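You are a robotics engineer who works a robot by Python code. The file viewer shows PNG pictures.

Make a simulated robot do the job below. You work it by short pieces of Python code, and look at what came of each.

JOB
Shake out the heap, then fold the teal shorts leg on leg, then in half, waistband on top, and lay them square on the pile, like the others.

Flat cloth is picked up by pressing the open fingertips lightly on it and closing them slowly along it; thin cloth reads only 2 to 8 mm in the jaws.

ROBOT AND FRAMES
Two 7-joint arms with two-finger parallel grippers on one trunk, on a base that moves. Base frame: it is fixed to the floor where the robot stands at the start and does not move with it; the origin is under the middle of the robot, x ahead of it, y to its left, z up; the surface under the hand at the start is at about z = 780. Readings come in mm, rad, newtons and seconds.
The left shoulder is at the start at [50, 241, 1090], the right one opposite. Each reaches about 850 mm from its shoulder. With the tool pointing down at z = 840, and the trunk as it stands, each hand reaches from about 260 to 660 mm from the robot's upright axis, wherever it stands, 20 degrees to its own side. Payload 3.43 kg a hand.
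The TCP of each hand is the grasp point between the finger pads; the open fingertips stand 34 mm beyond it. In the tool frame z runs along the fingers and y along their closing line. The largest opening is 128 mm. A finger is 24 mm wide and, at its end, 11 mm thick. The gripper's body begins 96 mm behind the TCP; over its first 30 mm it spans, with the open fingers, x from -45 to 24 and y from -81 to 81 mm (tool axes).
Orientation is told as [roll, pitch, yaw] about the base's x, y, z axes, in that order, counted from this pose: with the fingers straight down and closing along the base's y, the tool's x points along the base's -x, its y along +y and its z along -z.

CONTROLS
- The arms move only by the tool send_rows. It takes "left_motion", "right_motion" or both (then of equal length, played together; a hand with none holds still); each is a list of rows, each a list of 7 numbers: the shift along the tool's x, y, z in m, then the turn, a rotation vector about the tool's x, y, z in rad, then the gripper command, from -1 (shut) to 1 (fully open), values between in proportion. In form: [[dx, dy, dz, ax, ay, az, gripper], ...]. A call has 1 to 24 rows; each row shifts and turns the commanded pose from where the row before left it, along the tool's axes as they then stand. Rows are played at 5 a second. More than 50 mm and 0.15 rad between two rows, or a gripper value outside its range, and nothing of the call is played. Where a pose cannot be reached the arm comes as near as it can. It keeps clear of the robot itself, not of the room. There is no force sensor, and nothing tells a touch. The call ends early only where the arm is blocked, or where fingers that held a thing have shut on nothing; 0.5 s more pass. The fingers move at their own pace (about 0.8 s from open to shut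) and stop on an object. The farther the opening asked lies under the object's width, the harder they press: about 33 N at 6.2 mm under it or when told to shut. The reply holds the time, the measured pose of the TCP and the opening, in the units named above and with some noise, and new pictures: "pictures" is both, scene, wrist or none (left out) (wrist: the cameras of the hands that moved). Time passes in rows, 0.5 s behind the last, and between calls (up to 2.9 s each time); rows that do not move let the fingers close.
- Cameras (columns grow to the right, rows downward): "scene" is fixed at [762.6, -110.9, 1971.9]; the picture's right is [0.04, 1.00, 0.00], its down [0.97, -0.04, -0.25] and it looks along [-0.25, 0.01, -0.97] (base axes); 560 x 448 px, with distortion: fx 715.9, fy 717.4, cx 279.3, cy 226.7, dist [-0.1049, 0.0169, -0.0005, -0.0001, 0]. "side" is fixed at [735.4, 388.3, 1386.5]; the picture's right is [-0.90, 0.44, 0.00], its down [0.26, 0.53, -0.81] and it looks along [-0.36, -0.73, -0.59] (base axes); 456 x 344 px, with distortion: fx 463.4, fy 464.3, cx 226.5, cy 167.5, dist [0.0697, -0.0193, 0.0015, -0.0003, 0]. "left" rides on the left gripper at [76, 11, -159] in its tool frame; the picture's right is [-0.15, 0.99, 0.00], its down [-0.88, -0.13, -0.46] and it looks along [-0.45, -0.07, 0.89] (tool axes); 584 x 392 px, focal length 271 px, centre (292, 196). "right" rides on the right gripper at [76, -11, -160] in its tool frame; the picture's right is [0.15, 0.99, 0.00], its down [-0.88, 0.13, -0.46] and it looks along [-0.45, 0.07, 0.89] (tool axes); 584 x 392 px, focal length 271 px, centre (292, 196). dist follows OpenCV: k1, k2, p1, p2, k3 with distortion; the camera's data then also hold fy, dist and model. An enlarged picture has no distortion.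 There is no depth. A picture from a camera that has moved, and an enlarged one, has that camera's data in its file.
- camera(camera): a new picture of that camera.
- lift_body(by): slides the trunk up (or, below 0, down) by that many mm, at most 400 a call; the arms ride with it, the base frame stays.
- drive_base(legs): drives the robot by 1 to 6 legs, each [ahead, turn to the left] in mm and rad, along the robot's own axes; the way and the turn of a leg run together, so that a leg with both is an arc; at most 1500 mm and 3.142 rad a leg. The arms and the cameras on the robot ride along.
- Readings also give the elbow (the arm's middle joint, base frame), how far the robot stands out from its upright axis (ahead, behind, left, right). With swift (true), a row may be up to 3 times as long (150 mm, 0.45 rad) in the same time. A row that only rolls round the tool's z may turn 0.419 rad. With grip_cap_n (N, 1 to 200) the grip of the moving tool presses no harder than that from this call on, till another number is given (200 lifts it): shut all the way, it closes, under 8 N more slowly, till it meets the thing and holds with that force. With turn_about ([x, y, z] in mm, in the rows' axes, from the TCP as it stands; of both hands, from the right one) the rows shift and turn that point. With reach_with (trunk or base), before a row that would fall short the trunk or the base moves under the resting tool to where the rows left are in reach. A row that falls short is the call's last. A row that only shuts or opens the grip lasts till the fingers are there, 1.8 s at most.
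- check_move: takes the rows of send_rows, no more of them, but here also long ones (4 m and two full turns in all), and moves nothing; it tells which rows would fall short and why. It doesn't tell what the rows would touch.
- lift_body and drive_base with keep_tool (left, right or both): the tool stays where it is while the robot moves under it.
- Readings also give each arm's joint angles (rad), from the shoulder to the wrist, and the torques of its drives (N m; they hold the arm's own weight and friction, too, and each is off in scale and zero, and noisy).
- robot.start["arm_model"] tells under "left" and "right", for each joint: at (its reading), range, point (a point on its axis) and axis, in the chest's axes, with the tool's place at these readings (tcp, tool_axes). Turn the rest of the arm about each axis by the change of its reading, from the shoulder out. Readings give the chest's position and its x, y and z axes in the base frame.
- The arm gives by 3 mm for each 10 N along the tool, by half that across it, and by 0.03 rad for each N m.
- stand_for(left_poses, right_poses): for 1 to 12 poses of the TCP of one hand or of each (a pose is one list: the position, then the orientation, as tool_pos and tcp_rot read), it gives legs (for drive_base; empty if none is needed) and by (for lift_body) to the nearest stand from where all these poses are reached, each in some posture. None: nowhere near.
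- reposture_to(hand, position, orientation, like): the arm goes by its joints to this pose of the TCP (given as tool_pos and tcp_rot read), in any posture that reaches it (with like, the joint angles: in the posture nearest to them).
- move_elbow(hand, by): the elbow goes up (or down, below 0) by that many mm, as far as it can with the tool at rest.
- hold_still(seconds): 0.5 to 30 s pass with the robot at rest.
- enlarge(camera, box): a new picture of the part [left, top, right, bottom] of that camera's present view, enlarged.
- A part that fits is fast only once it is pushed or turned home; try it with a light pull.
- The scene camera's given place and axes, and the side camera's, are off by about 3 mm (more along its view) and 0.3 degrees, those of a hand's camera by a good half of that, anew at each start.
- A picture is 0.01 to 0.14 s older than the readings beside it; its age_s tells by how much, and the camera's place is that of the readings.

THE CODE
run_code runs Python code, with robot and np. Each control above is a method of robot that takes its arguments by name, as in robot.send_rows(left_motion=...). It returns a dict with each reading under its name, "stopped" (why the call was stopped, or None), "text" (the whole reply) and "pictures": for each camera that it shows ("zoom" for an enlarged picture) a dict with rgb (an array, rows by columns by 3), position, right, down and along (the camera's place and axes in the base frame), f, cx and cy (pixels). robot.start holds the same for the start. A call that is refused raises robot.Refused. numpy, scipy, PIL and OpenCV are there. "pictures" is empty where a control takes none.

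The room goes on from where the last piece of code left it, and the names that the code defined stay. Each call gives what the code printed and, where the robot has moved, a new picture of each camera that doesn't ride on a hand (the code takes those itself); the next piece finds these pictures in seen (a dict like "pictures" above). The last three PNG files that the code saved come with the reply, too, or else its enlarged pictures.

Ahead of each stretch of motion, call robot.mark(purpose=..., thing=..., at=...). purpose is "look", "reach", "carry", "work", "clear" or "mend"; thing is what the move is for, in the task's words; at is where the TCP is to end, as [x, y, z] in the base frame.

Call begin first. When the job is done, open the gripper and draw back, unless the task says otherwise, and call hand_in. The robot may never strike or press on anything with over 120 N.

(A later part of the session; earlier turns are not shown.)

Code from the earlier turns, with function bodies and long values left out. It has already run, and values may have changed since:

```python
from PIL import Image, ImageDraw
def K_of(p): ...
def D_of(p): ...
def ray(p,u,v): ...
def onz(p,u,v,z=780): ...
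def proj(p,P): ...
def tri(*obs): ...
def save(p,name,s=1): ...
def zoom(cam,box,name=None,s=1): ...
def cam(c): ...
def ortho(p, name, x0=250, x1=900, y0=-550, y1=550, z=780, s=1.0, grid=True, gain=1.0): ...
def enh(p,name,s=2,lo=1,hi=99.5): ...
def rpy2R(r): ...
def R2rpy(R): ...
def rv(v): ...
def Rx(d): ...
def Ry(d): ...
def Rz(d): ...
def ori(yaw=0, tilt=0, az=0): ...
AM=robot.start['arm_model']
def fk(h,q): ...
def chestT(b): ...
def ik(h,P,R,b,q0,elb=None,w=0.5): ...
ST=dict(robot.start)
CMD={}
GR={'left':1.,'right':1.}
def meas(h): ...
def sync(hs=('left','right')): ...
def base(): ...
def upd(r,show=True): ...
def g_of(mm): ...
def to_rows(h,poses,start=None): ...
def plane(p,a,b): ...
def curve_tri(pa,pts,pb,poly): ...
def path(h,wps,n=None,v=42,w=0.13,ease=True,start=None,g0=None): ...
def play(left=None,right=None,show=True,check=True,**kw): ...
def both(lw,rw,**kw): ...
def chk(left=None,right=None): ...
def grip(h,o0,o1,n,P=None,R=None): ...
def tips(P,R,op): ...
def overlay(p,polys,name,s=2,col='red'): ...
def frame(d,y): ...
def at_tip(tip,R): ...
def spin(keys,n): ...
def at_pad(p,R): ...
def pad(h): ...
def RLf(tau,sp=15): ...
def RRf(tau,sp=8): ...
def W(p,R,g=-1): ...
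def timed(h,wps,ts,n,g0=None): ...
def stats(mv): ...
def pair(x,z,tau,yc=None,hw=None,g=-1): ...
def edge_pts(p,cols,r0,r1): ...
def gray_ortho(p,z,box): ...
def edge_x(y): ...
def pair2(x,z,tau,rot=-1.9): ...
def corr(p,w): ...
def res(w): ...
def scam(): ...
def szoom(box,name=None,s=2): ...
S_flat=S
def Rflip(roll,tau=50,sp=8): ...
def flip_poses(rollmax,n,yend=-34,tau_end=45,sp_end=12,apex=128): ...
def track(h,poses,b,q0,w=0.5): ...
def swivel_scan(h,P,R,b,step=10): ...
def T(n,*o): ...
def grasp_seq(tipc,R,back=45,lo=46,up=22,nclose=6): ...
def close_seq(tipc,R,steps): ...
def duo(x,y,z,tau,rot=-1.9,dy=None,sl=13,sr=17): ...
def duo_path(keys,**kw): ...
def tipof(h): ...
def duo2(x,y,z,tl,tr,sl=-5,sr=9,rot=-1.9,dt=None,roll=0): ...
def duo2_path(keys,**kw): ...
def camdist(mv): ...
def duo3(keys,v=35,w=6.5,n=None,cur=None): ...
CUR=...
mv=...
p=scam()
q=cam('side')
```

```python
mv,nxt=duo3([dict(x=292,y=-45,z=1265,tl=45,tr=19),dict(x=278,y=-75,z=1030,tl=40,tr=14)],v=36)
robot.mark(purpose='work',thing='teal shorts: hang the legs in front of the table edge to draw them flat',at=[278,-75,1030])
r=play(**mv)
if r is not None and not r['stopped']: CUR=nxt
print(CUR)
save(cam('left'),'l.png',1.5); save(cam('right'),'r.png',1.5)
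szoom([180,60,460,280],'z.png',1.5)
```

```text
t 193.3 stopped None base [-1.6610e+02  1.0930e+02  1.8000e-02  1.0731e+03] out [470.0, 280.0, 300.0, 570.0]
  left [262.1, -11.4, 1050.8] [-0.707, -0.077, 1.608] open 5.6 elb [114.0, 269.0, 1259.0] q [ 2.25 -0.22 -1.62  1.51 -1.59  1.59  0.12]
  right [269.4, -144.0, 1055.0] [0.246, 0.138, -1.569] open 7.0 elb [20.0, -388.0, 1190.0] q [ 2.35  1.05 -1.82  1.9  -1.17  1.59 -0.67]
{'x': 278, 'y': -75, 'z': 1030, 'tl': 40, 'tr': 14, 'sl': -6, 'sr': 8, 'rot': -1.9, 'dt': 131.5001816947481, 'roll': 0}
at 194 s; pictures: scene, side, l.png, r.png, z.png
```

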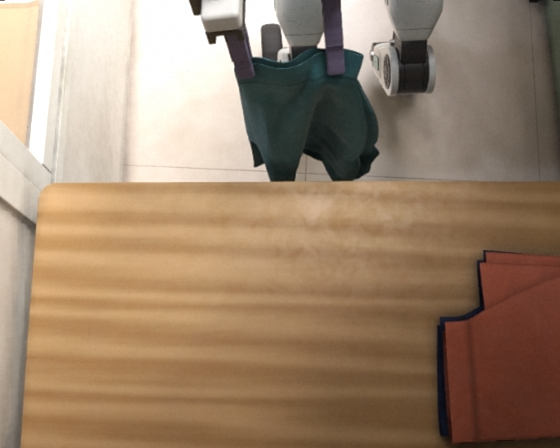

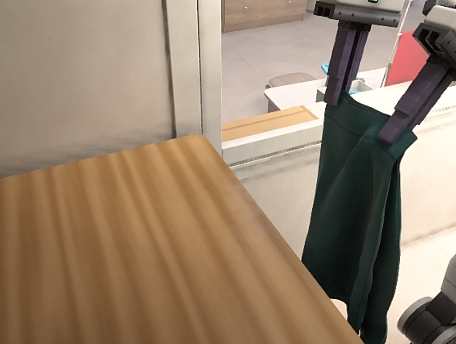

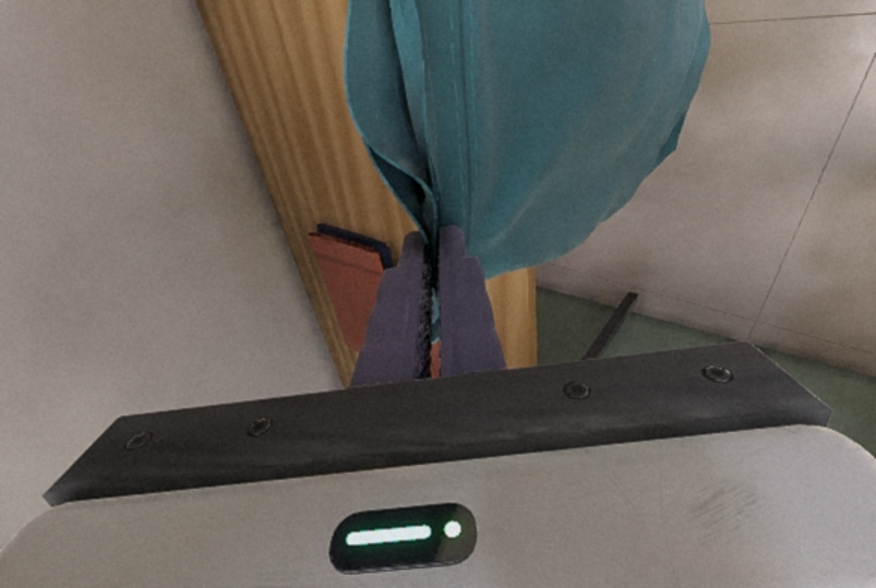

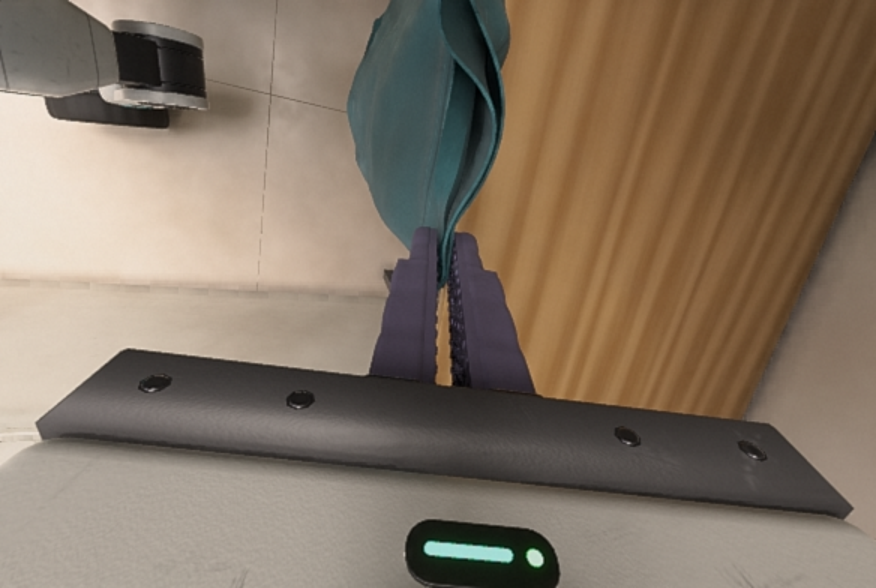

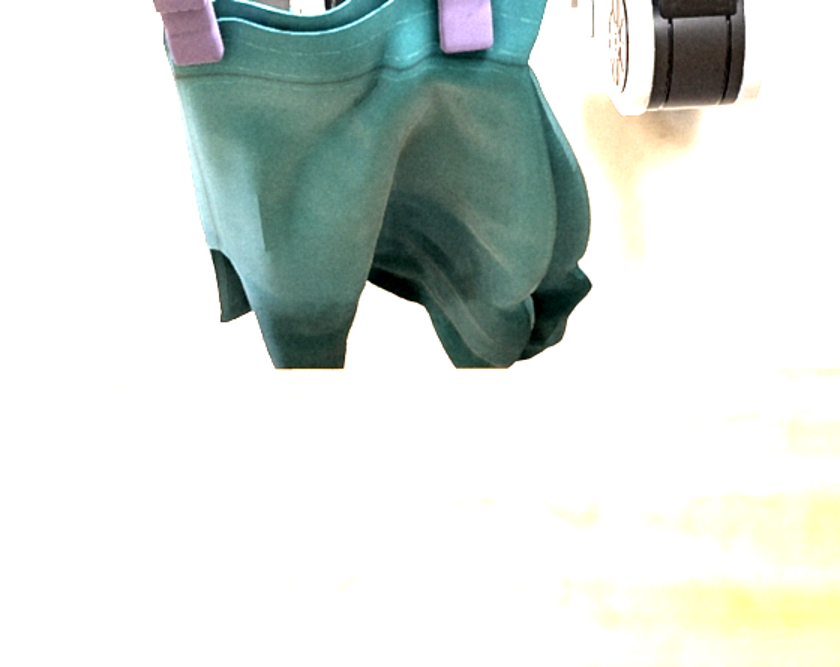

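```python
mv,nxt=duo3([dict(x=300,y=-70,z=1020,tl=45,tr=19,roll=-10)],v=30,w=4)
print(camdist(mv)); chk(**mv)
robot.mark(purpose='work',thing='teal shorts: draw the legs over the table edge',at=[300,-70,1020])
r=play(**mv)
if r is not None and not r['stopped']: CUR=nxt
p=zoom('scene',[190,30,430,222],'z.png',1.5)
q=zoom('side',[256,80,456,344],'z2.png',1.5)
```

```text
[87, 87, 87, 87, 87]
every row is in reach
t 199.1 stopped None base [-1.6610e+02  1.0930e+02  1.8000e-02  1.0731e+03] out [480.0, 280.0, 300.0, 540.0]
  left [281.8, -4.3, 1027.3] [-0.778, 0.103, 1.614] open 5.6 elb [129.0, 301.0, 1249.0] q [ 2.19 -0.11 -1.68  1.69 -1.75  1.44  0.33]
  right [289.0, -134.0, 1055.4] [0.326, -0.038, -1.555] open 7.0 elb [41.0, -364.0, 1212.0] q [ 2.35  0.92 -1.84  1.92 -1.31  1.61 -0.62]
at 200 s; pictures: scene, side, z.png, z2.png
```

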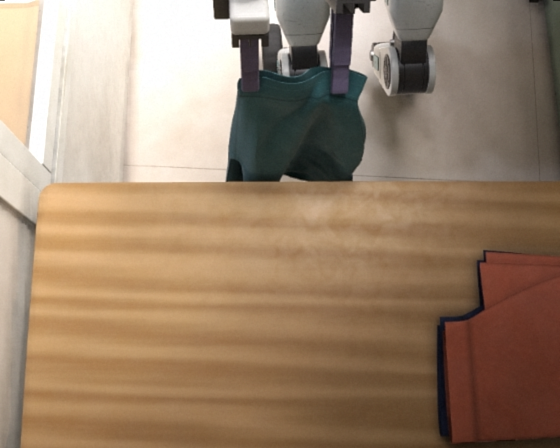

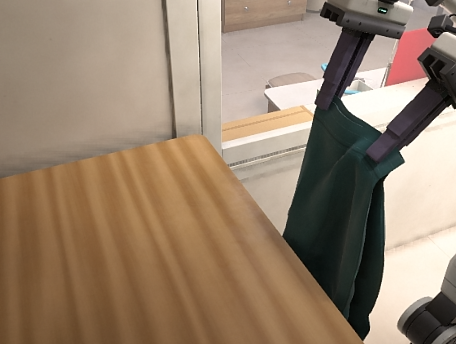

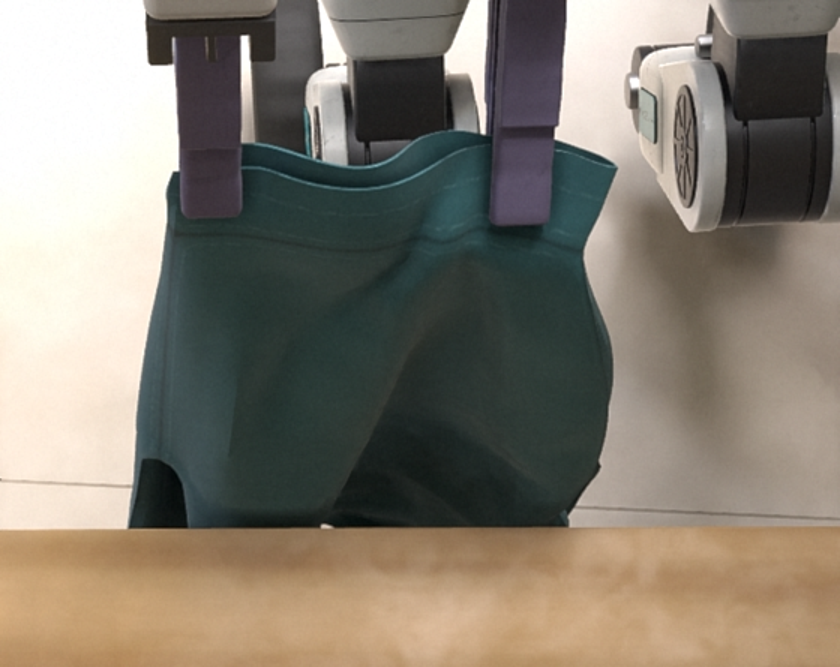

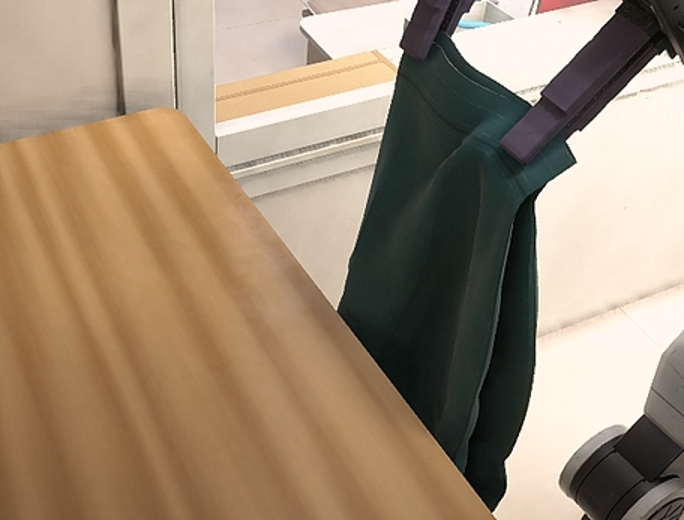

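```python
for keys in ([dict(x=335,y=-70,z=900,tl=42,tr=16,roll=-10),dict(x=385,y=-70,z=875,tl=42,tr=16,roll=-6,rot=3)],
             [dict(x=335,y=-70,z=900,tl=48,tr=22,roll=-10),dict(x=385,y=-70,z=875,tl=50,tr=24,roll=-6,rot=3)]):
    mv,nxt=duo3(keys,v=30,w=4)
    print(camdist(mv)); chk(**mv)
    for h in mv:
        print(h, ik(h,mv[h][-1][0],mv[h][-1][1],base(),np.array(ST[h+'_joint angles'])))
```

```text
[87, 87, 87, 87, 87, 87, 87, 87]
every row is in reach
left (array([ 1.90548491, -0.25711746, -1.94517837,  1.38074486, -1.90084314,
        1.30113616,  0.28698935]), np.float64(0.0007614629712684038), array([ 162.34510165,  259.56521306, 1163.08251649]), array([ 207.15820185,  -20.8888396 , 1064.30325099]))
right (array([ 1.99709342,  0.85408751, -1.95913195,  1.69469447, -1.46815359,
        1.25270801, -0.83162977]), np.float64(0.0006705972404479058), array([  93.41821425, -348.83358349, 1156.12647354]), array([ 317.28843911, -149.34460942, 1134.68098371]))
[87, 87, 87, 87, 87, 87, 87, 87]
every row is in reach
left (array([ 1.92067736, -0.30230693, -2.01025726,  1.44596948, -2.02355794,
        1.33154586,  0.4570843 ]), np.float64(0.0007443823081243676), array([ 157.3391898 ,  246.73240365, 1164.67021775]), array([ 181.98536719,  -24.95818564, 1038.19122388]))
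right (array([ 2.0164451 ,  0.93866692, -1.98305343,  1.85204456, -1.6255428 ,
        1.14898932, -0.73272651]), np.float64(0.0007555724033798368), array([  74.56062804, -366.87308649, 1151.14062888]), array([ 283.26323973, -152.42948164, 1122.32543607]))
at 202 s; pictures: scene, side
```

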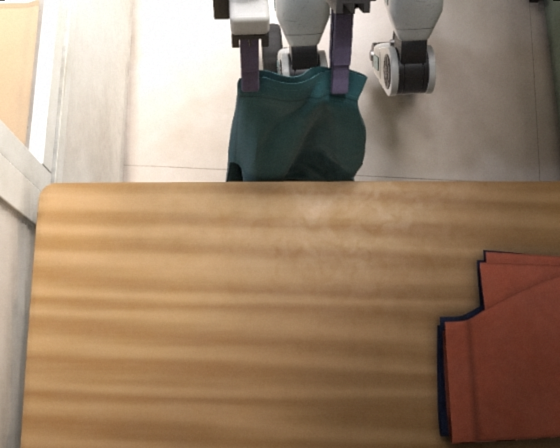

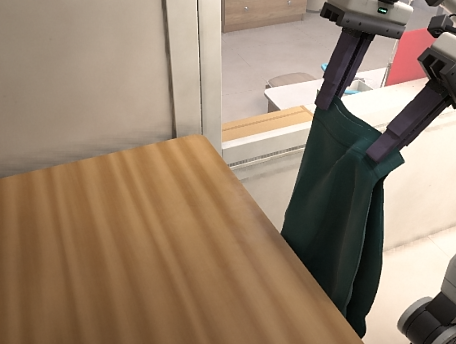

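```python
mv,nxt=duo3([dict(x=325,y=-70,z=900,tl=44,tr=18,roll=-10,dt=133),dict(x=405,y=-70,z=868,tl=46,tr=20,roll=-6,rot=3)],v=30,w=4)
chk(**mv)
robot.mark(purpose='work',thing='teal shorts: draw the legs over the table edge',at=[405,-70,868])
r=play(**mv)
if r is not None and not r['stopped']: CUR=nxt
p=zoom('scene',[190,80,430,272],'z.png',1.5)
save(cam('left'),'l.png',1.5); save(cam('right'),'r.png',1.5)
```

```text
every row is in reach
t 203.6 stopped None base [-1.6610e+02  1.0930e+02  1.8000e-02  1.0728e+03] out [590.0, 280.0, 300.0, 530.0]
  left [380.7, -6.2, 879.4] [-0.803, 0.037, 1.697] open 5.6 elb [162.0, 253.0, 1156.0] q [ 1.89 -0.28 -2.    1.36 -1.98  1.27  0.34]
  right [399.2, -137.4, 898.9] [0.34, 0.033, -1.468] open 7.2 elb [96.0, -349.0, 1152.0] q [ 1.98  0.86 -1.98  1.68 -1.52  1.17 -0.83]
at 205 s; pictures: scene, side, z.png, l.png, r.png
```

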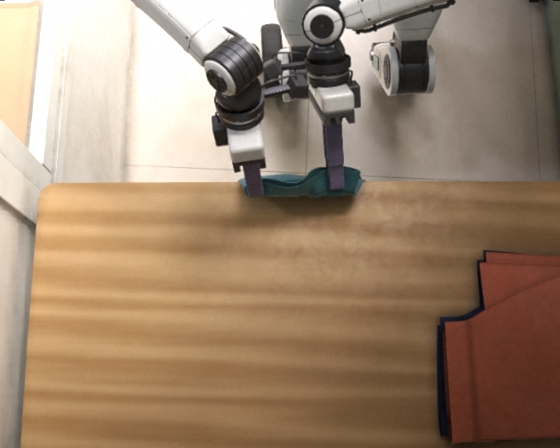

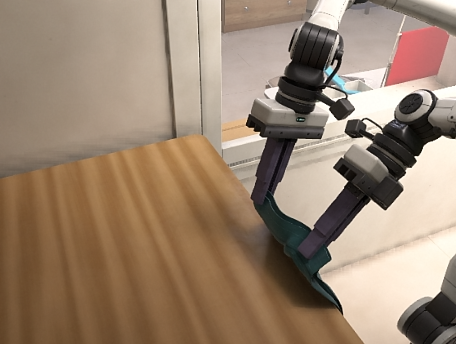

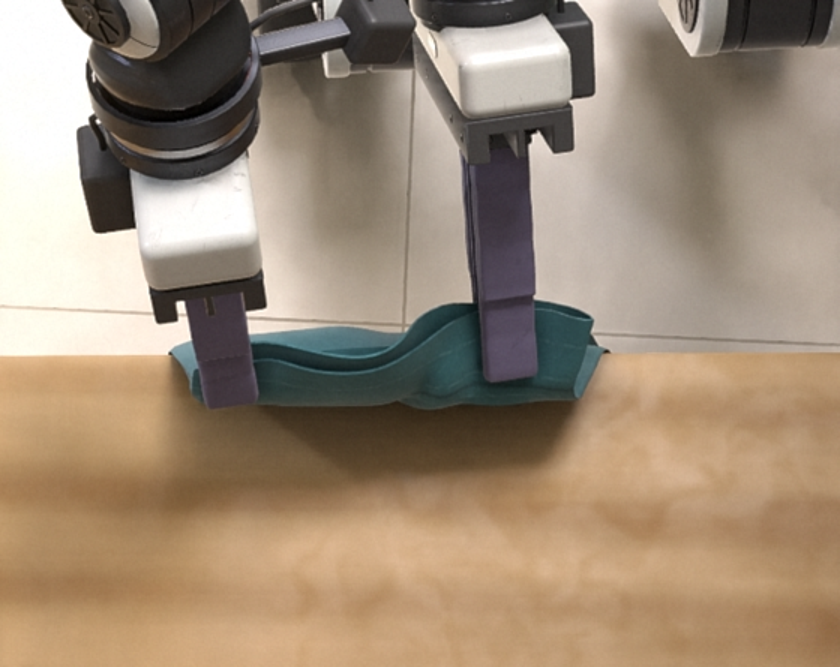

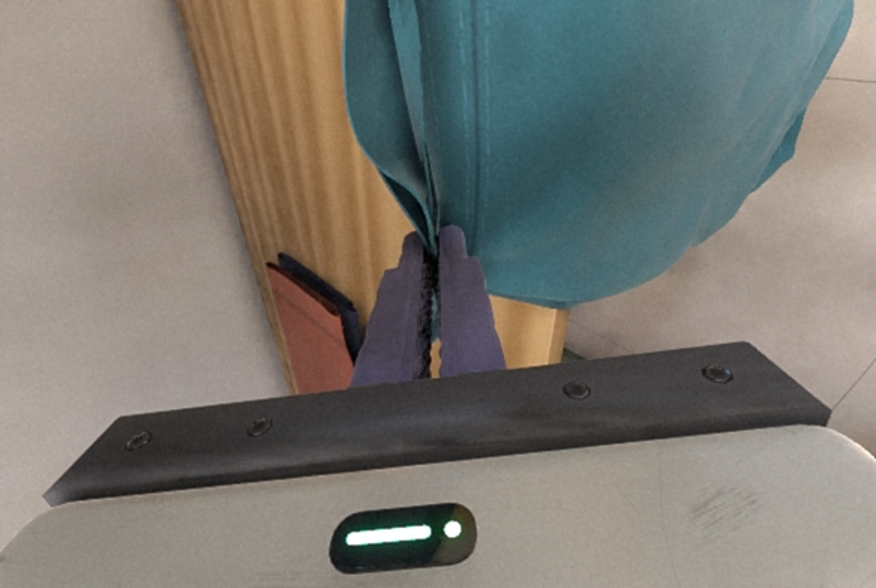

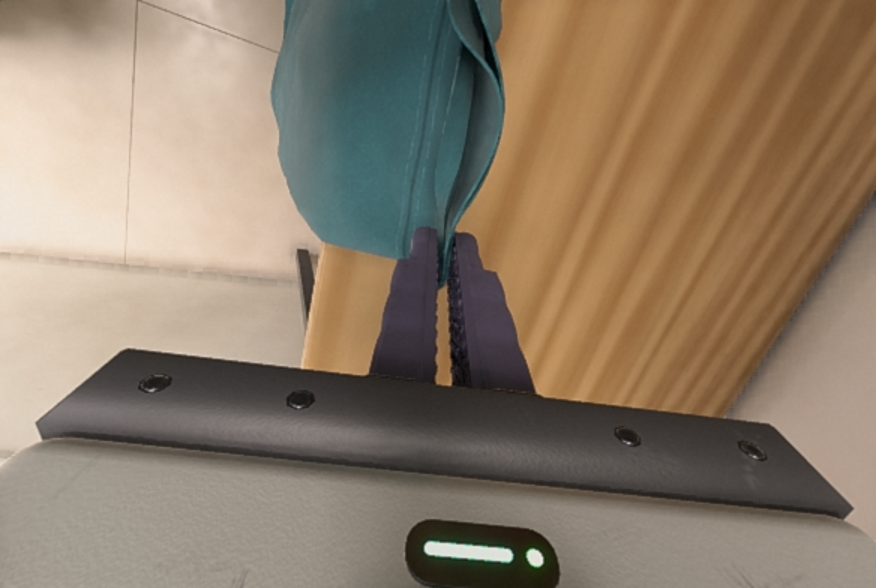

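```python
robot.mark(purpose='work',thing='teal shorts: draw the legs over the table edge',at=[545,-68,868])
b0=base().copy()
r=upd(robot.drive_base(legs=[[140,0]]))
b1=base().copy()
def ride(b0,b1):
    dth=b1[2]-b0[2]; Rr=Rz(np.degrees(dth))
    c=np.array([CUR['x']-b0[0],CUR['y']-b0[1],0]); c=Rr@c
    CUR['x']=c[0]+b1[0]; CUR['y']=c[1]+b1[1]; CUR['z']+=b1[3]-b0[3]; CUR['rot']+=np.degrees(dth)
ride(b0,b1); sync()
print(CUR, [np.round(a[0]-CMD[h][0],1) for a,h in zip(duo2(**CUR),('left','right'))])
p=zoom('scene',[190,110,430,302],'z.png',1.5)
save(cam('left'),'l.png',1.5); save(cam('right'),'r.png',1.5)
```

```text
t 207.2 stopped None base [-2.7300e+01  1.0920e+02  2.0000e-02  1.0717e+03] out [590.0, 280.0, 300.0, 540.0]
  left [521.5, -3.1, 879.9] [-0.805, 0.037, 1.696] open 5.6 elb [314.0, 270.0, 1118.0] q [ 1.74 -0.23 -1.85  1.36 -2.15  1.41  0.26]
  right [539.6, -134.5, 899.4] [0.346, 0.033, -1.468] open 7.2 elb [235.0, -347.0, 1151.0] q [ 1.98  0.86 -1.98  1.69 -1.52  1.17 -0.83]
{'x': np.float64(544.1574575613142), 'y': np.float64(-68.95744216158606), 'z': 866.9000000000001, 'tl': 46, 'tr': 20, 'sl': -6, 'sr': 8, 'rot': np.float64(3.114591559026165), 'dt': 133, 'roll': -6} [array([-0.2, -1.7, -1.1]), array([-0.9, -2.1, -0.2])]
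at 208 s; pictures: scene, side, z.png, l.png, r.png
```

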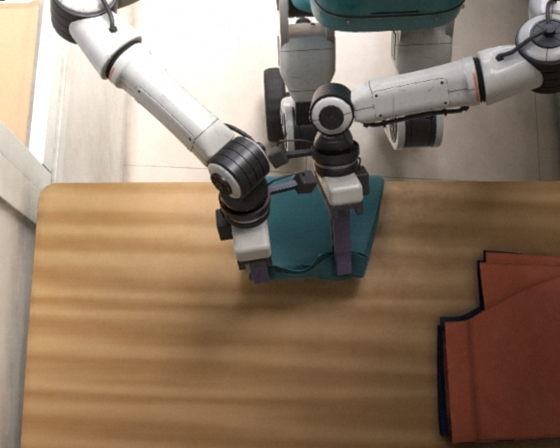

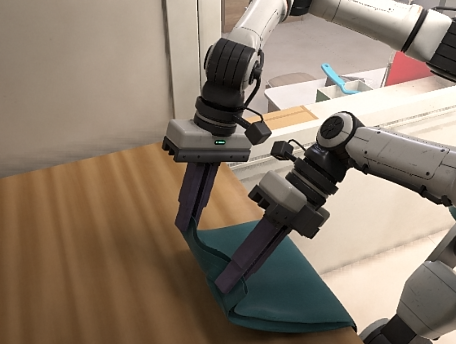

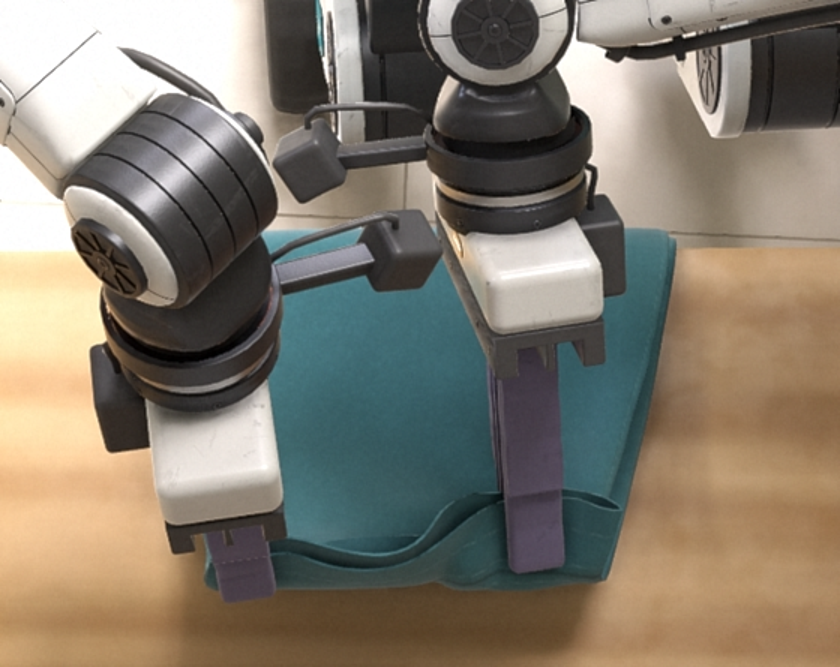

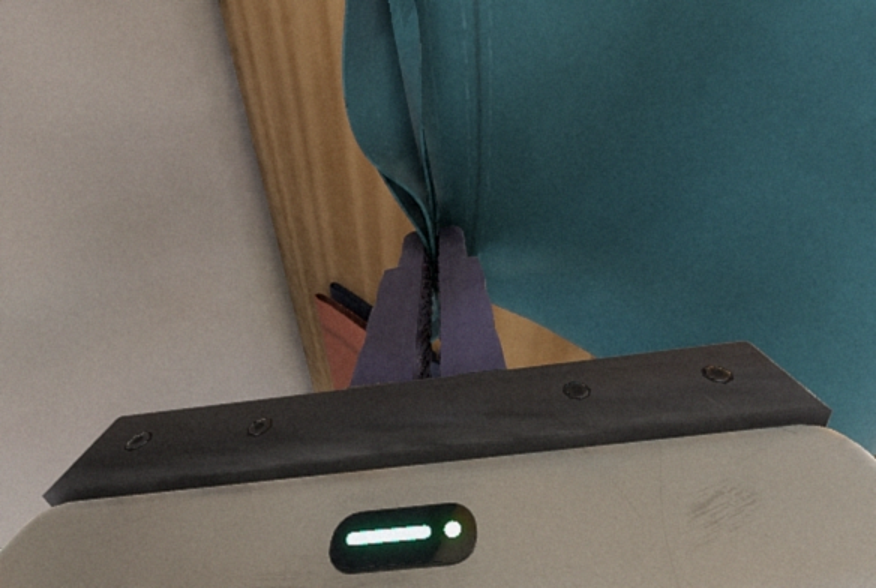

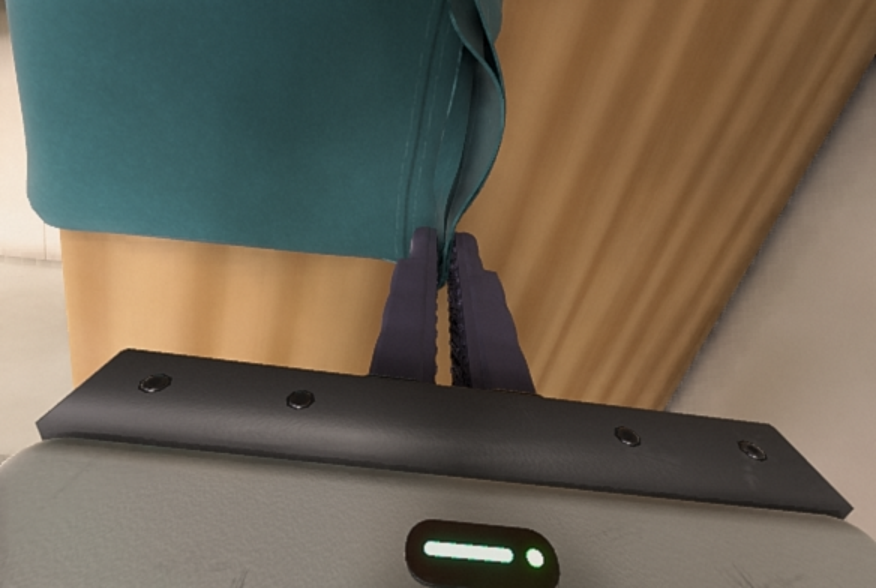

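```python
mv,nxt=duo3([dict(x=640,y=-68,z=875,tl=56,tr=30,roll=-2,rot=4),dict(x=712,y=-66,z=935,tl=66,tr=40,roll=0),dict(x=722,z=1000,tl=72,tr=46)],v=30,w=5)
print(camdist(mv)); stats(mv); chk(**mv)
for h in mv:
    print(h, ik(h,mv[h][-1][0],mv[h][-1][1],base(),np.array(ST[h+'_joint angles'])))
```

```text
[87, 87, 87, 87, 87, 87, 87, 87, 87, 87]
left 10 max step 31.1 0.057
right 10 max step 30.0 0.057
dist [133, 133, 133, 133, 133, 133, 133, 133, 133, 133]
left hand would fall short: row 4, 5, 6, 7 (row 4: the arm would meet the robot's body; short by 24.0 mm and 0.052 rad; no clear posture reaches the last pose from here; it does with the tool turned by [-0.087, 0.0, -0.244] rad about the base axes; with reach_with the robot looks for a place from which the rows are in reach)
left (array([ 1.58968649, -0.37143   , -1.57163786,  0.71973594, -2.7944835 ,
        1.24073995, -0.14325755]), np.float64(14.660867967708556), array([ 301.97902434,  225.83542629, 1076.97100904]), array([ 463.37776775,  -27.86221121, 1079.8214765 ]))
right (array([ 1.92739739,  0.68146885, -1.83954835,  1.18248497, -1.52367453,
        0.85285528, -1.1303136 ]), np.float64(0.0016207757339685668), array([ 269.88875558, -306.40920575, 1154.95666962]), array([ 542.3177597 , -181.98244225, 1180.91603287]))
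at 208 s; pictures: scene, side
```

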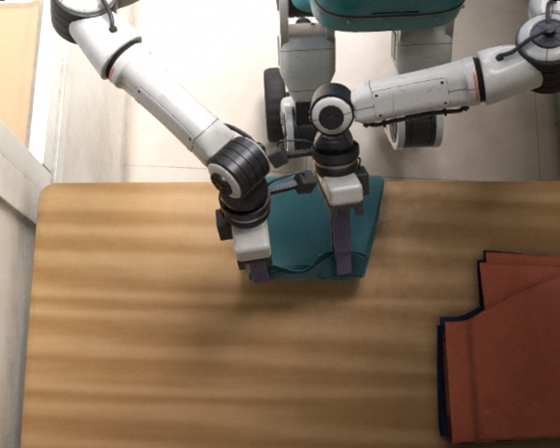

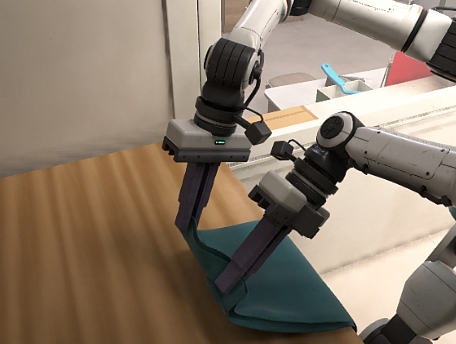

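```python
def tryk(keys,**kw):
    mv,nxt=duo3(keys,**kw)
    a={h+'_motion':to_rows(h,p) for h,p in mv.items()}
    t=robot.check_move(**a)['text']
    print(len(mv['left']),min(camdist(mv)),t[:230]); return mv,nxt
for keys in ([dict(x=620,y=-62,z=880,tl=56,tr=30,roll=-2,rot=2),dict(x=675,y=-55,z=960,tl=68,tr=42,roll=0),dict(x=680,z=1050,tl=74,tr=48)],
             [dict(x=620,y=-62,z=880,tl=58,tr=32,roll=-2,rot=1,sl=0,sr=12),dict(x=690,y=-55,z=960,tl=70,tr=44,roll=0,rot=0),dict(x=700,z=1030,tl=76,tr=50)],
             [dict(x=610,y=-62,z=890,tl=56,tr=30,roll=-2,rot=1),dict(x=655,y=-55,z=980,tl=68,tr=42,roll=0,rot=0),dict(x=660,z=1070,tl=74,tr=48)]):
    tryk(keys,v=30,w=5)
print(ST['left_joint angles'], AM['left']['range'])
```

```text
11 87 every row is in reach
11 87 every row is in reach
11 87 every row is in reach
[1.745, -0.23, -1.847, 1.356, -2.15, 1.407, 0.264] [[-1.15192, 2.96706], [-0.40143, 2.56563], [-2.56563, 2.56563], [0.03491, 2.51327], [-2.86234, 2.86234], [-2.00713, 2.00713], [-3.00197, 3.00197]]
at 208 s; pictures: scene, side
```

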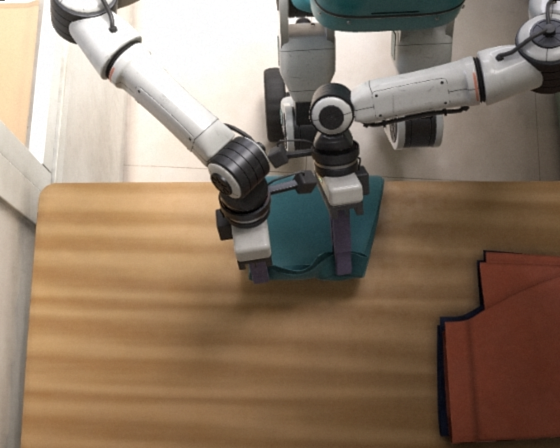

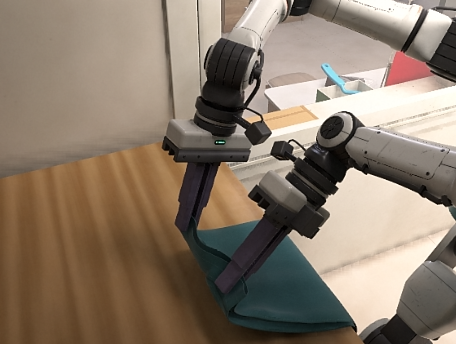

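```python
mv,nxt=tryk([dict(x=620,y=-64,z=880,tl=57,tr=31,roll=-2,rot=2,sl=-4,sr=9),dict(x=683,y=-58,z=955,tl=69,tr=43,roll=0,rot=1.5),dict(x=692,z=1030,tl=75,tr=49)],v=28,w=5)
robot.mark(purpose='work',thing='teal shorts: draw the legs flat onto the table, leg on leg',at=[692,-58,1030])
r=play(**mv)
if r is not None and not r['stopped']: CUR=nxt
p=zoom('scene',[190,140,430,332],'z.png',1.5)
save(cam('left'),'l.png',1.5); save(cam('right'),'r.png',1.5)
```

```text
11 87 every row is in reach
t 211.0 stopped None base [-2.9100e+01  1.0880e+02  2.3000e-02  1.0717e+03] out [730.0, 280.0, 300.0, 510.0]
  left [664.3, 5.3, 1037.2] [-1.311, -0.018, 1.662] open 5.6 elb [304.0, 250.0, 1138.0] q [ 1.82 -0.3  -1.88  0.97 -2.5   1.24  0.07]
  right [674.8, -128.9, 1047.8] [0.859, 0.103, -1.422] open 7.0 elb [247.0, -329.0, 1167.0] q [ 2.01  0.78 -1.84  1.41 -1.65  0.88 -0.93]
at 212 s; pictures: scene, side, z.png, l.png, r.png
```

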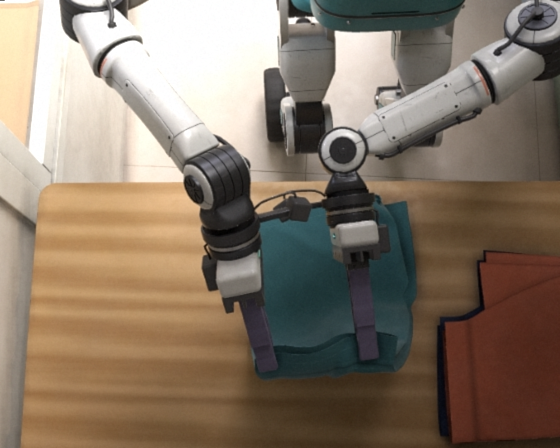

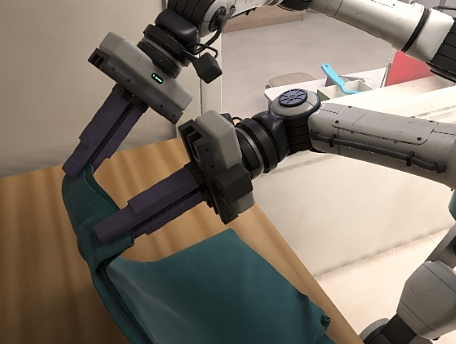

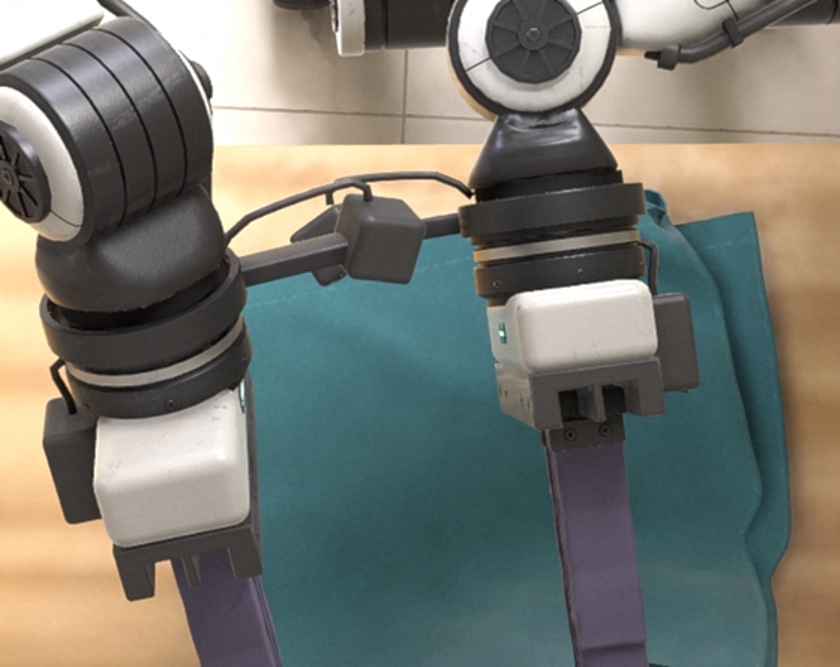

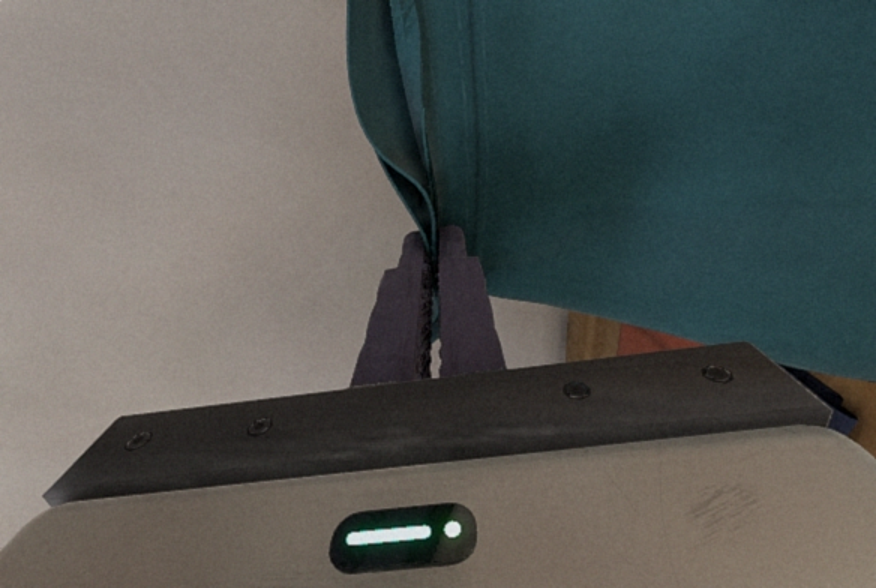

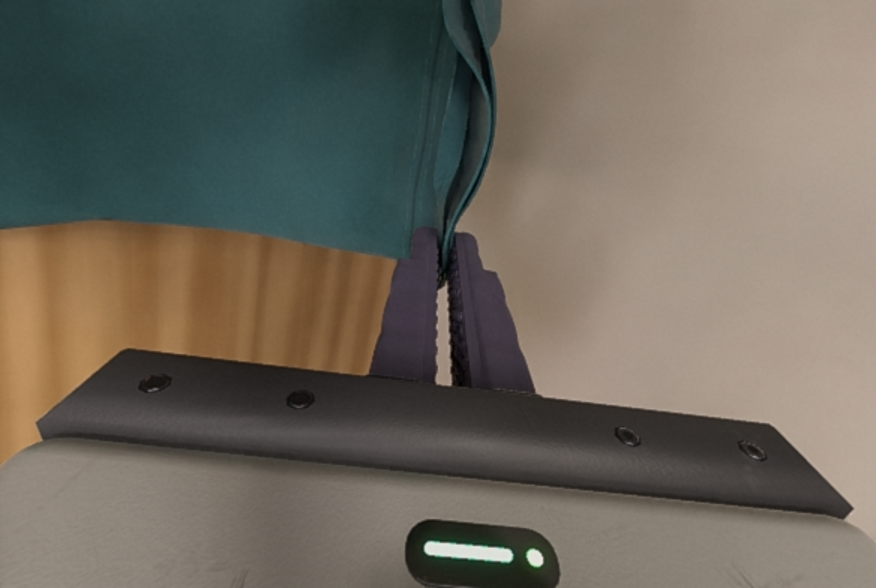

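```python
p=szoom([350,180,450,260],'z.png',1.6)
q=zoom('side',[240,244,372,344]); enh(q,'z2.png',2)
q2=zoom('side',[100,194,360,344]); enh(q2,'z3.png',2)
```

```text
at 212 s; pictures: z.png, z2.png, z3.png
```

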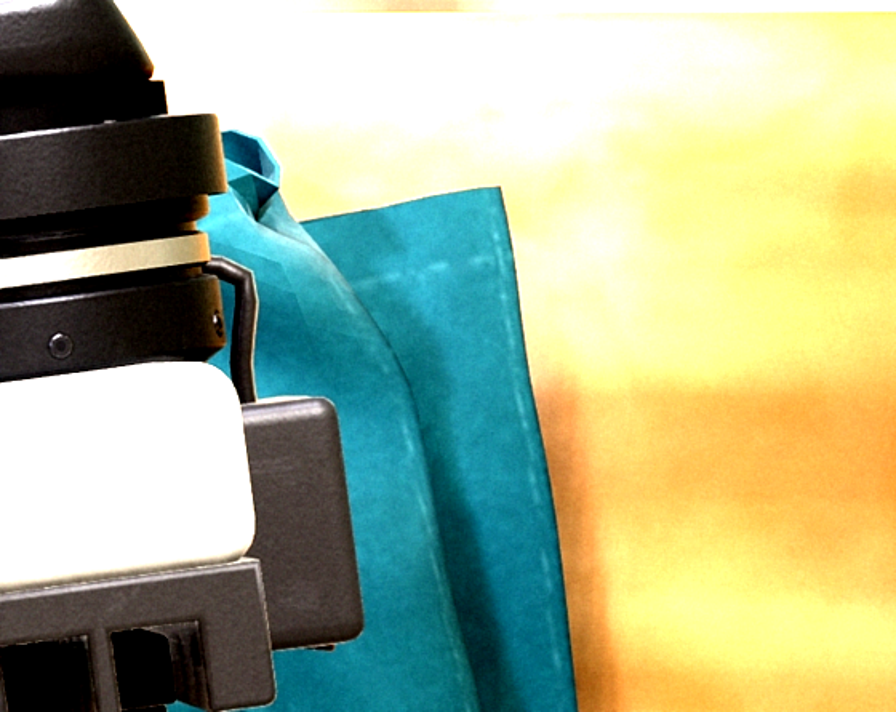

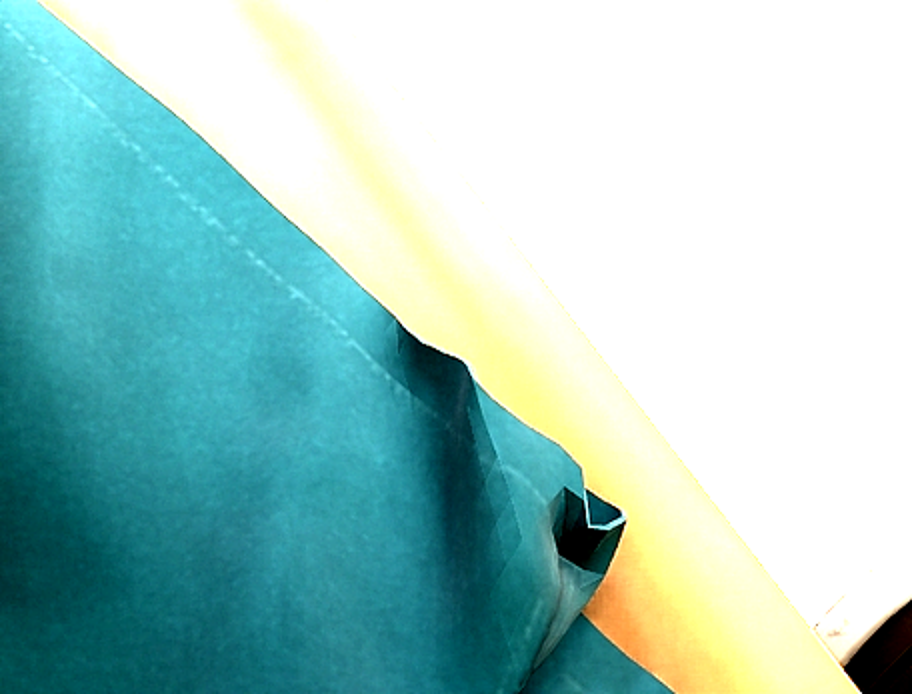

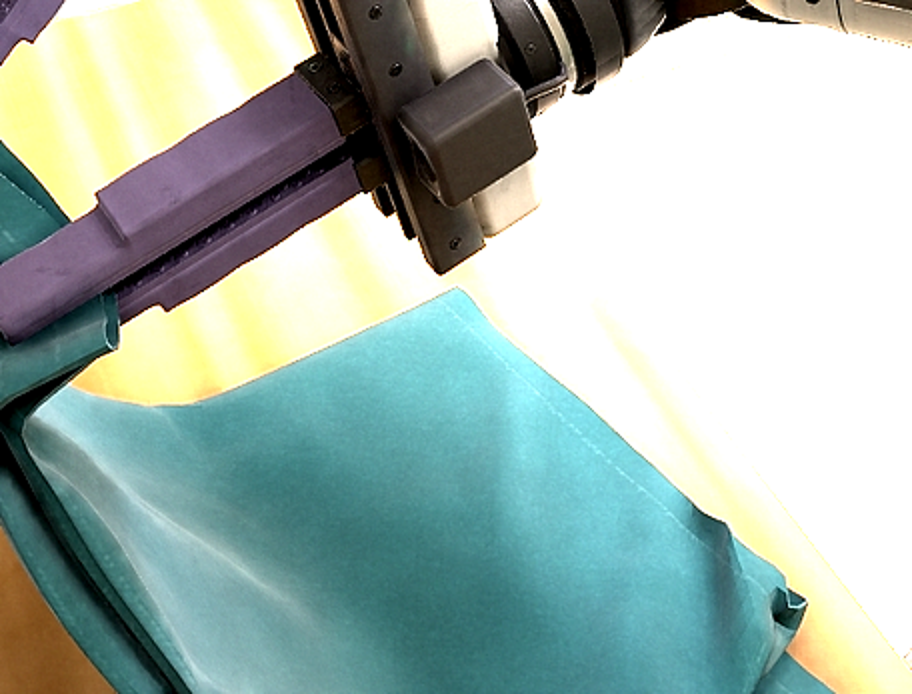

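```python
print('outer lower corner',onz(p,500/1.6,187/1.6,780), 'seam',onz(p,577/1.6,710/1.6,780))
print('hem',onz(p,300/1.6,221/1.6,780))
for n_,(u,v) in dict(inner=(457,288),hem1=(490,328),hem2=(600,420),hem3=(700,510),low=(825,693),ins1=(330,348),ins2=(200,402)).items():
    print(n_,np.round(onz(q2,u/2,v/2,783),1))
print(T('knot',(p,268/1.6*2,135/1.6*2),(q,625,515)))
ps=scam(); ortho(ps,'o.png',330,830,-300,480,z=780,s=1.3)
```

```text
outer lower corner [410.62431494 123.46054976 780.        ] seam [515.71335473 129.48135563 780.        ]
hem [416.06050847  83.74769833 780.        ]
inner [ 446.6 -180.6  783. ]
hem1 [ 444.7 -146.3  783. ]
hem2 [425.8 -67.  783. ]
hem3 [4.125e+02 4.000e-01 7.830e+02]
low [418.6 102.4 783. ]
ins1 [ 524.6 -169.8  783. ]
ins2 [ 596.5 -164.3  783. ]
knot [407.6  74.2 804.2] [2. 2.]
[407.64972906  74.176846   804.2378724 ]
at 212 s; pictures: o.png
```

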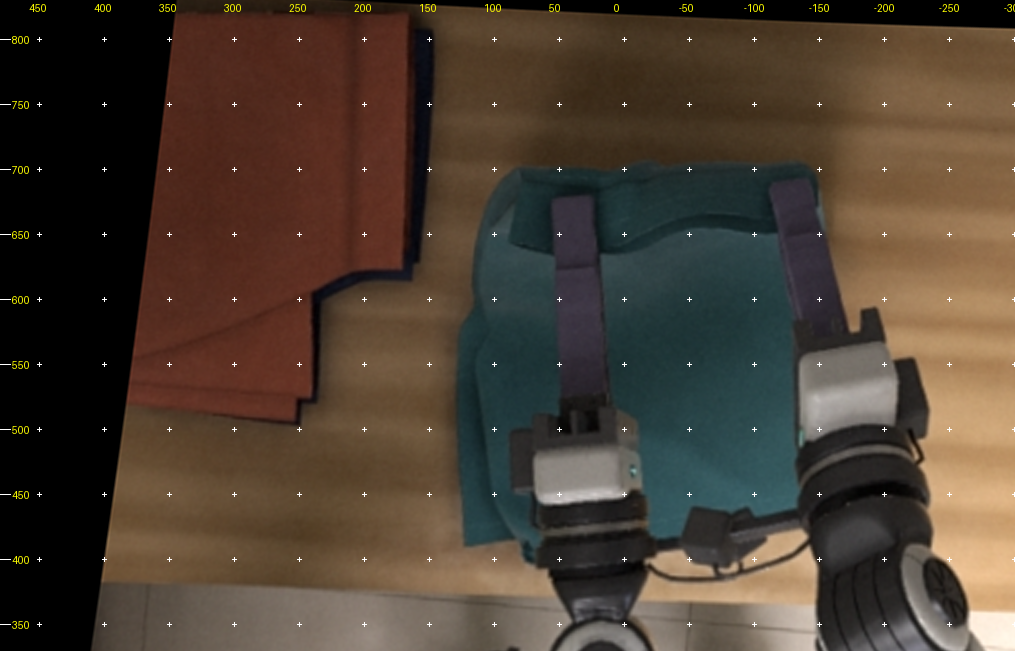

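```python
import os,time
for f in sorted([f for f in os.listdir('.') if f.endswith('.png')],key=os.path.getmtime): print(f,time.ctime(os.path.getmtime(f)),Image.open(f).size)
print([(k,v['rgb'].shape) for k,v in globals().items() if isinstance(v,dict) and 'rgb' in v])
```

```text
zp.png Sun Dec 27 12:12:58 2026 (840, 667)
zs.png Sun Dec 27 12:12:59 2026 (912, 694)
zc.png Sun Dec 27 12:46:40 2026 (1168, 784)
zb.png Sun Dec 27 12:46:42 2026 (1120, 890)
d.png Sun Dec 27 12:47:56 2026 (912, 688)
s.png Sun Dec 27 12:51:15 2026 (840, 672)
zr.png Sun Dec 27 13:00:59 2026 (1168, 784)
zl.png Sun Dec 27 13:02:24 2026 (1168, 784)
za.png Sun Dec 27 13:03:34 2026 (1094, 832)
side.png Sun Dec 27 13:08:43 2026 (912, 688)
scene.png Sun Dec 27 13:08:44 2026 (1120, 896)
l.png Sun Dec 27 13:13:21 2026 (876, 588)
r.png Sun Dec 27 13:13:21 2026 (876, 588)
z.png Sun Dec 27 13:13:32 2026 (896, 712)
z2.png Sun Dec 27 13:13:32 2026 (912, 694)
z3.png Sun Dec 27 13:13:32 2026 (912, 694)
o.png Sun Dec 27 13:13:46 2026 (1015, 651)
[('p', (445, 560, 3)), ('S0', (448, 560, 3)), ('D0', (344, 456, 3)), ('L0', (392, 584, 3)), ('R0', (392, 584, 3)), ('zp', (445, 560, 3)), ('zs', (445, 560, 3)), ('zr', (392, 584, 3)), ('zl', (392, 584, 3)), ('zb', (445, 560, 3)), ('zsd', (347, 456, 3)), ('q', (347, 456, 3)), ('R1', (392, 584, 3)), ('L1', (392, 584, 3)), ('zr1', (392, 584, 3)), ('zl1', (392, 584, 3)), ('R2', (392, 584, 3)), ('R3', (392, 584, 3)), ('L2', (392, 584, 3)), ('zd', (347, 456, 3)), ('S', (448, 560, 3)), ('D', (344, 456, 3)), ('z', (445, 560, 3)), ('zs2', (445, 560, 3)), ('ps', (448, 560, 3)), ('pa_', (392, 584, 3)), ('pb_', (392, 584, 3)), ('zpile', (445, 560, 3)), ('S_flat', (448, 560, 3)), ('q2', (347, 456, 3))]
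at 212 s; pictures: none, as the robot has not moved
```

```python
ortho(S_flat,'o.png',280,860,-560,300,z=781,s=1.3,gain=1.3)
```

```text
at 212 s; pictures: o.png
```

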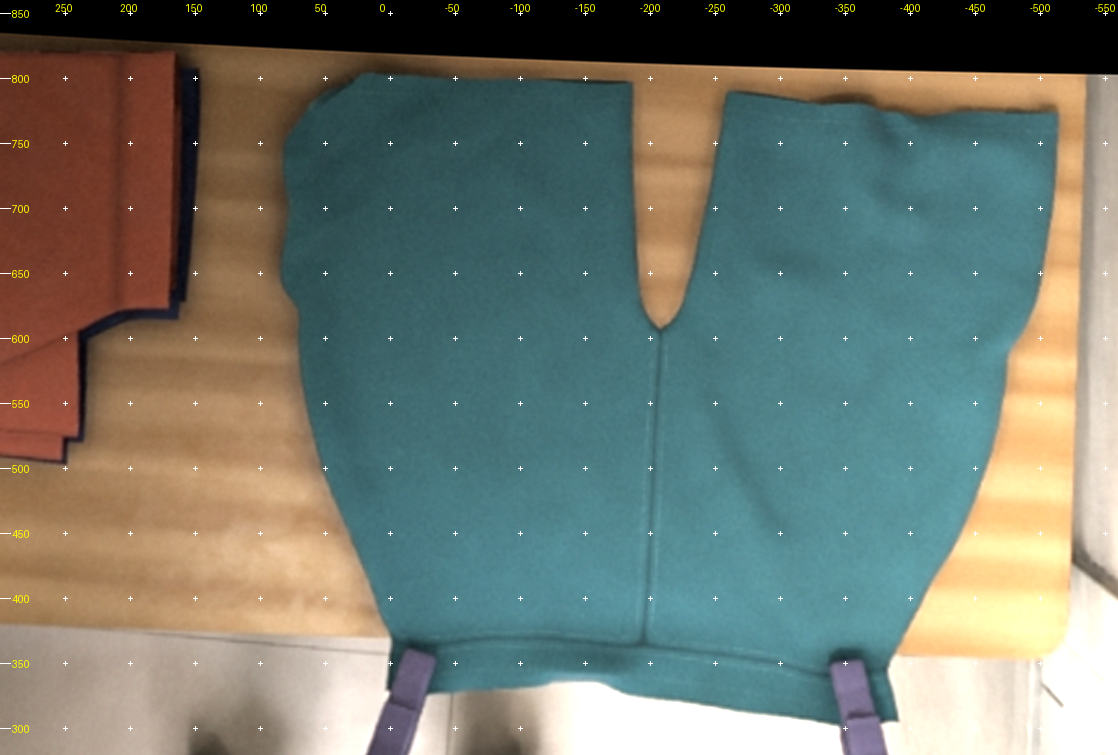

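```python
AX=10.3; U=np.array([np.cos(np.radians(AX)),np.sin(np.radians(AX))]); N=np.array([-U[1],U[0]]); O=np.array([453,-197.])
def K(s,z,n=80,**kw):
    c=O+s*U+n*N; return dict(x=c[0],y=c[1],z=z,**kw)
for tl,tr,sl,sr in((40,14,-4,9),(34,8,-4,9),(36,10,0,12),(44,18,0,12)):
    keys=[K(238,985,tl=66,tr=40,rot=7,sl=sl,sr=sr),K(120,962,tl=52,tr=26,rot=AX),K(45,888,tl=tl+3,tr=tr+3),K(12,800,tl=tl,tr=tr)]
    mv,nxt=tryk(keys,v=30,w=5)
    for h in mv:
        q_,e_,el,wr=ik(h,mv[h][-1][0],mv[h][-1][1],base(),np.array(ST[h+'_joint angles'])); print('  ',h,q_.round(2),round(e_,1),el.round(),wr.round())
```

```text
15 87 left hand would fall short: row 1, 2, 3, 4 (row 1: the arm would meet the robot's body; short by 9.0 mm and 0.035 rad; no clear posture reaches the last pose from here; it does with the tool turned by [-0.192, -0.035, -0.175] rad 
   left [ 1.3  -0.37 -1.57  1.34 -2.51  1.81  0.2 ] 19.6 [290. 226. 996.] [ 276.  -74. 1002.]
   right [ 1.89  1.16 -2.02  1.87 -1.48  1.09 -1.09] 0.0 [ 168. -406. 1106.] [ 408. -233. 1052.]
16 87 left hand would fall short: row 1, 2, 3, 4 (row 1: the arm would meet the robot's body; short by 9.0 mm and 0.035 rad; no clear posture reaches the last pose from here; it does with the tool turned by [-0.209, -0.035, -0.14] rad a
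   left [ 1.38 -0.37 -1.57  1.28 -2.33  1.75  0.19] 16.3 [ 295.  226. 1018.] [ 297.  -74. 1018.]
   right [ 1.87  1.09 -2.01  1.76 -1.38  1.19 -1.13] 0.0 [ 189. -393. 1111.] [ 434. -229. 1057.]
15 87 left hand would fall short: row 3, 4, 13, 14, 15 (row 3: the arm would meet the robot's body; short by 16.0 mm and 0.052 rad; no clear posture reaches the last pose from here; it does with the tool turned by [-0.209, -0.035, -0.15
   left [ 1.35 -0.37 -1.57  1.31 -2.4   1.74  0.2 ] 3.2 [ 293.  226. 1010.] [ 286.  -74. 1013.]
   right [ 1.86  1.13 -1.99  1.77 -1.36  1.15 -1.18] 0.0 [ 177. -401. 1105.] [ 428. -243. 1053.]
15 87 left hand would fall short: row 3, 4, 10, 11, 12, 13, 14, 15 (row 3: the arm would meet the robot's body; short by 17.0 mm and 0.052 rad; no clear posture reaches the last pose from here; it does with the tool turned by [-0.192, -
   left [ 1.23 -0.37 -1.57  1.38 -2.66  1.82  0.2 ] 7.9 [284. 226. 978.] [259. -73. 989.]
   right [ 1.87  1.24 -2.01  1.9  -1.48  1.02 -1.14] 0.0 [ 149. -415. 1098.] [ 394. -250. 1045.]
at 212 s; pictures: scene, side
```

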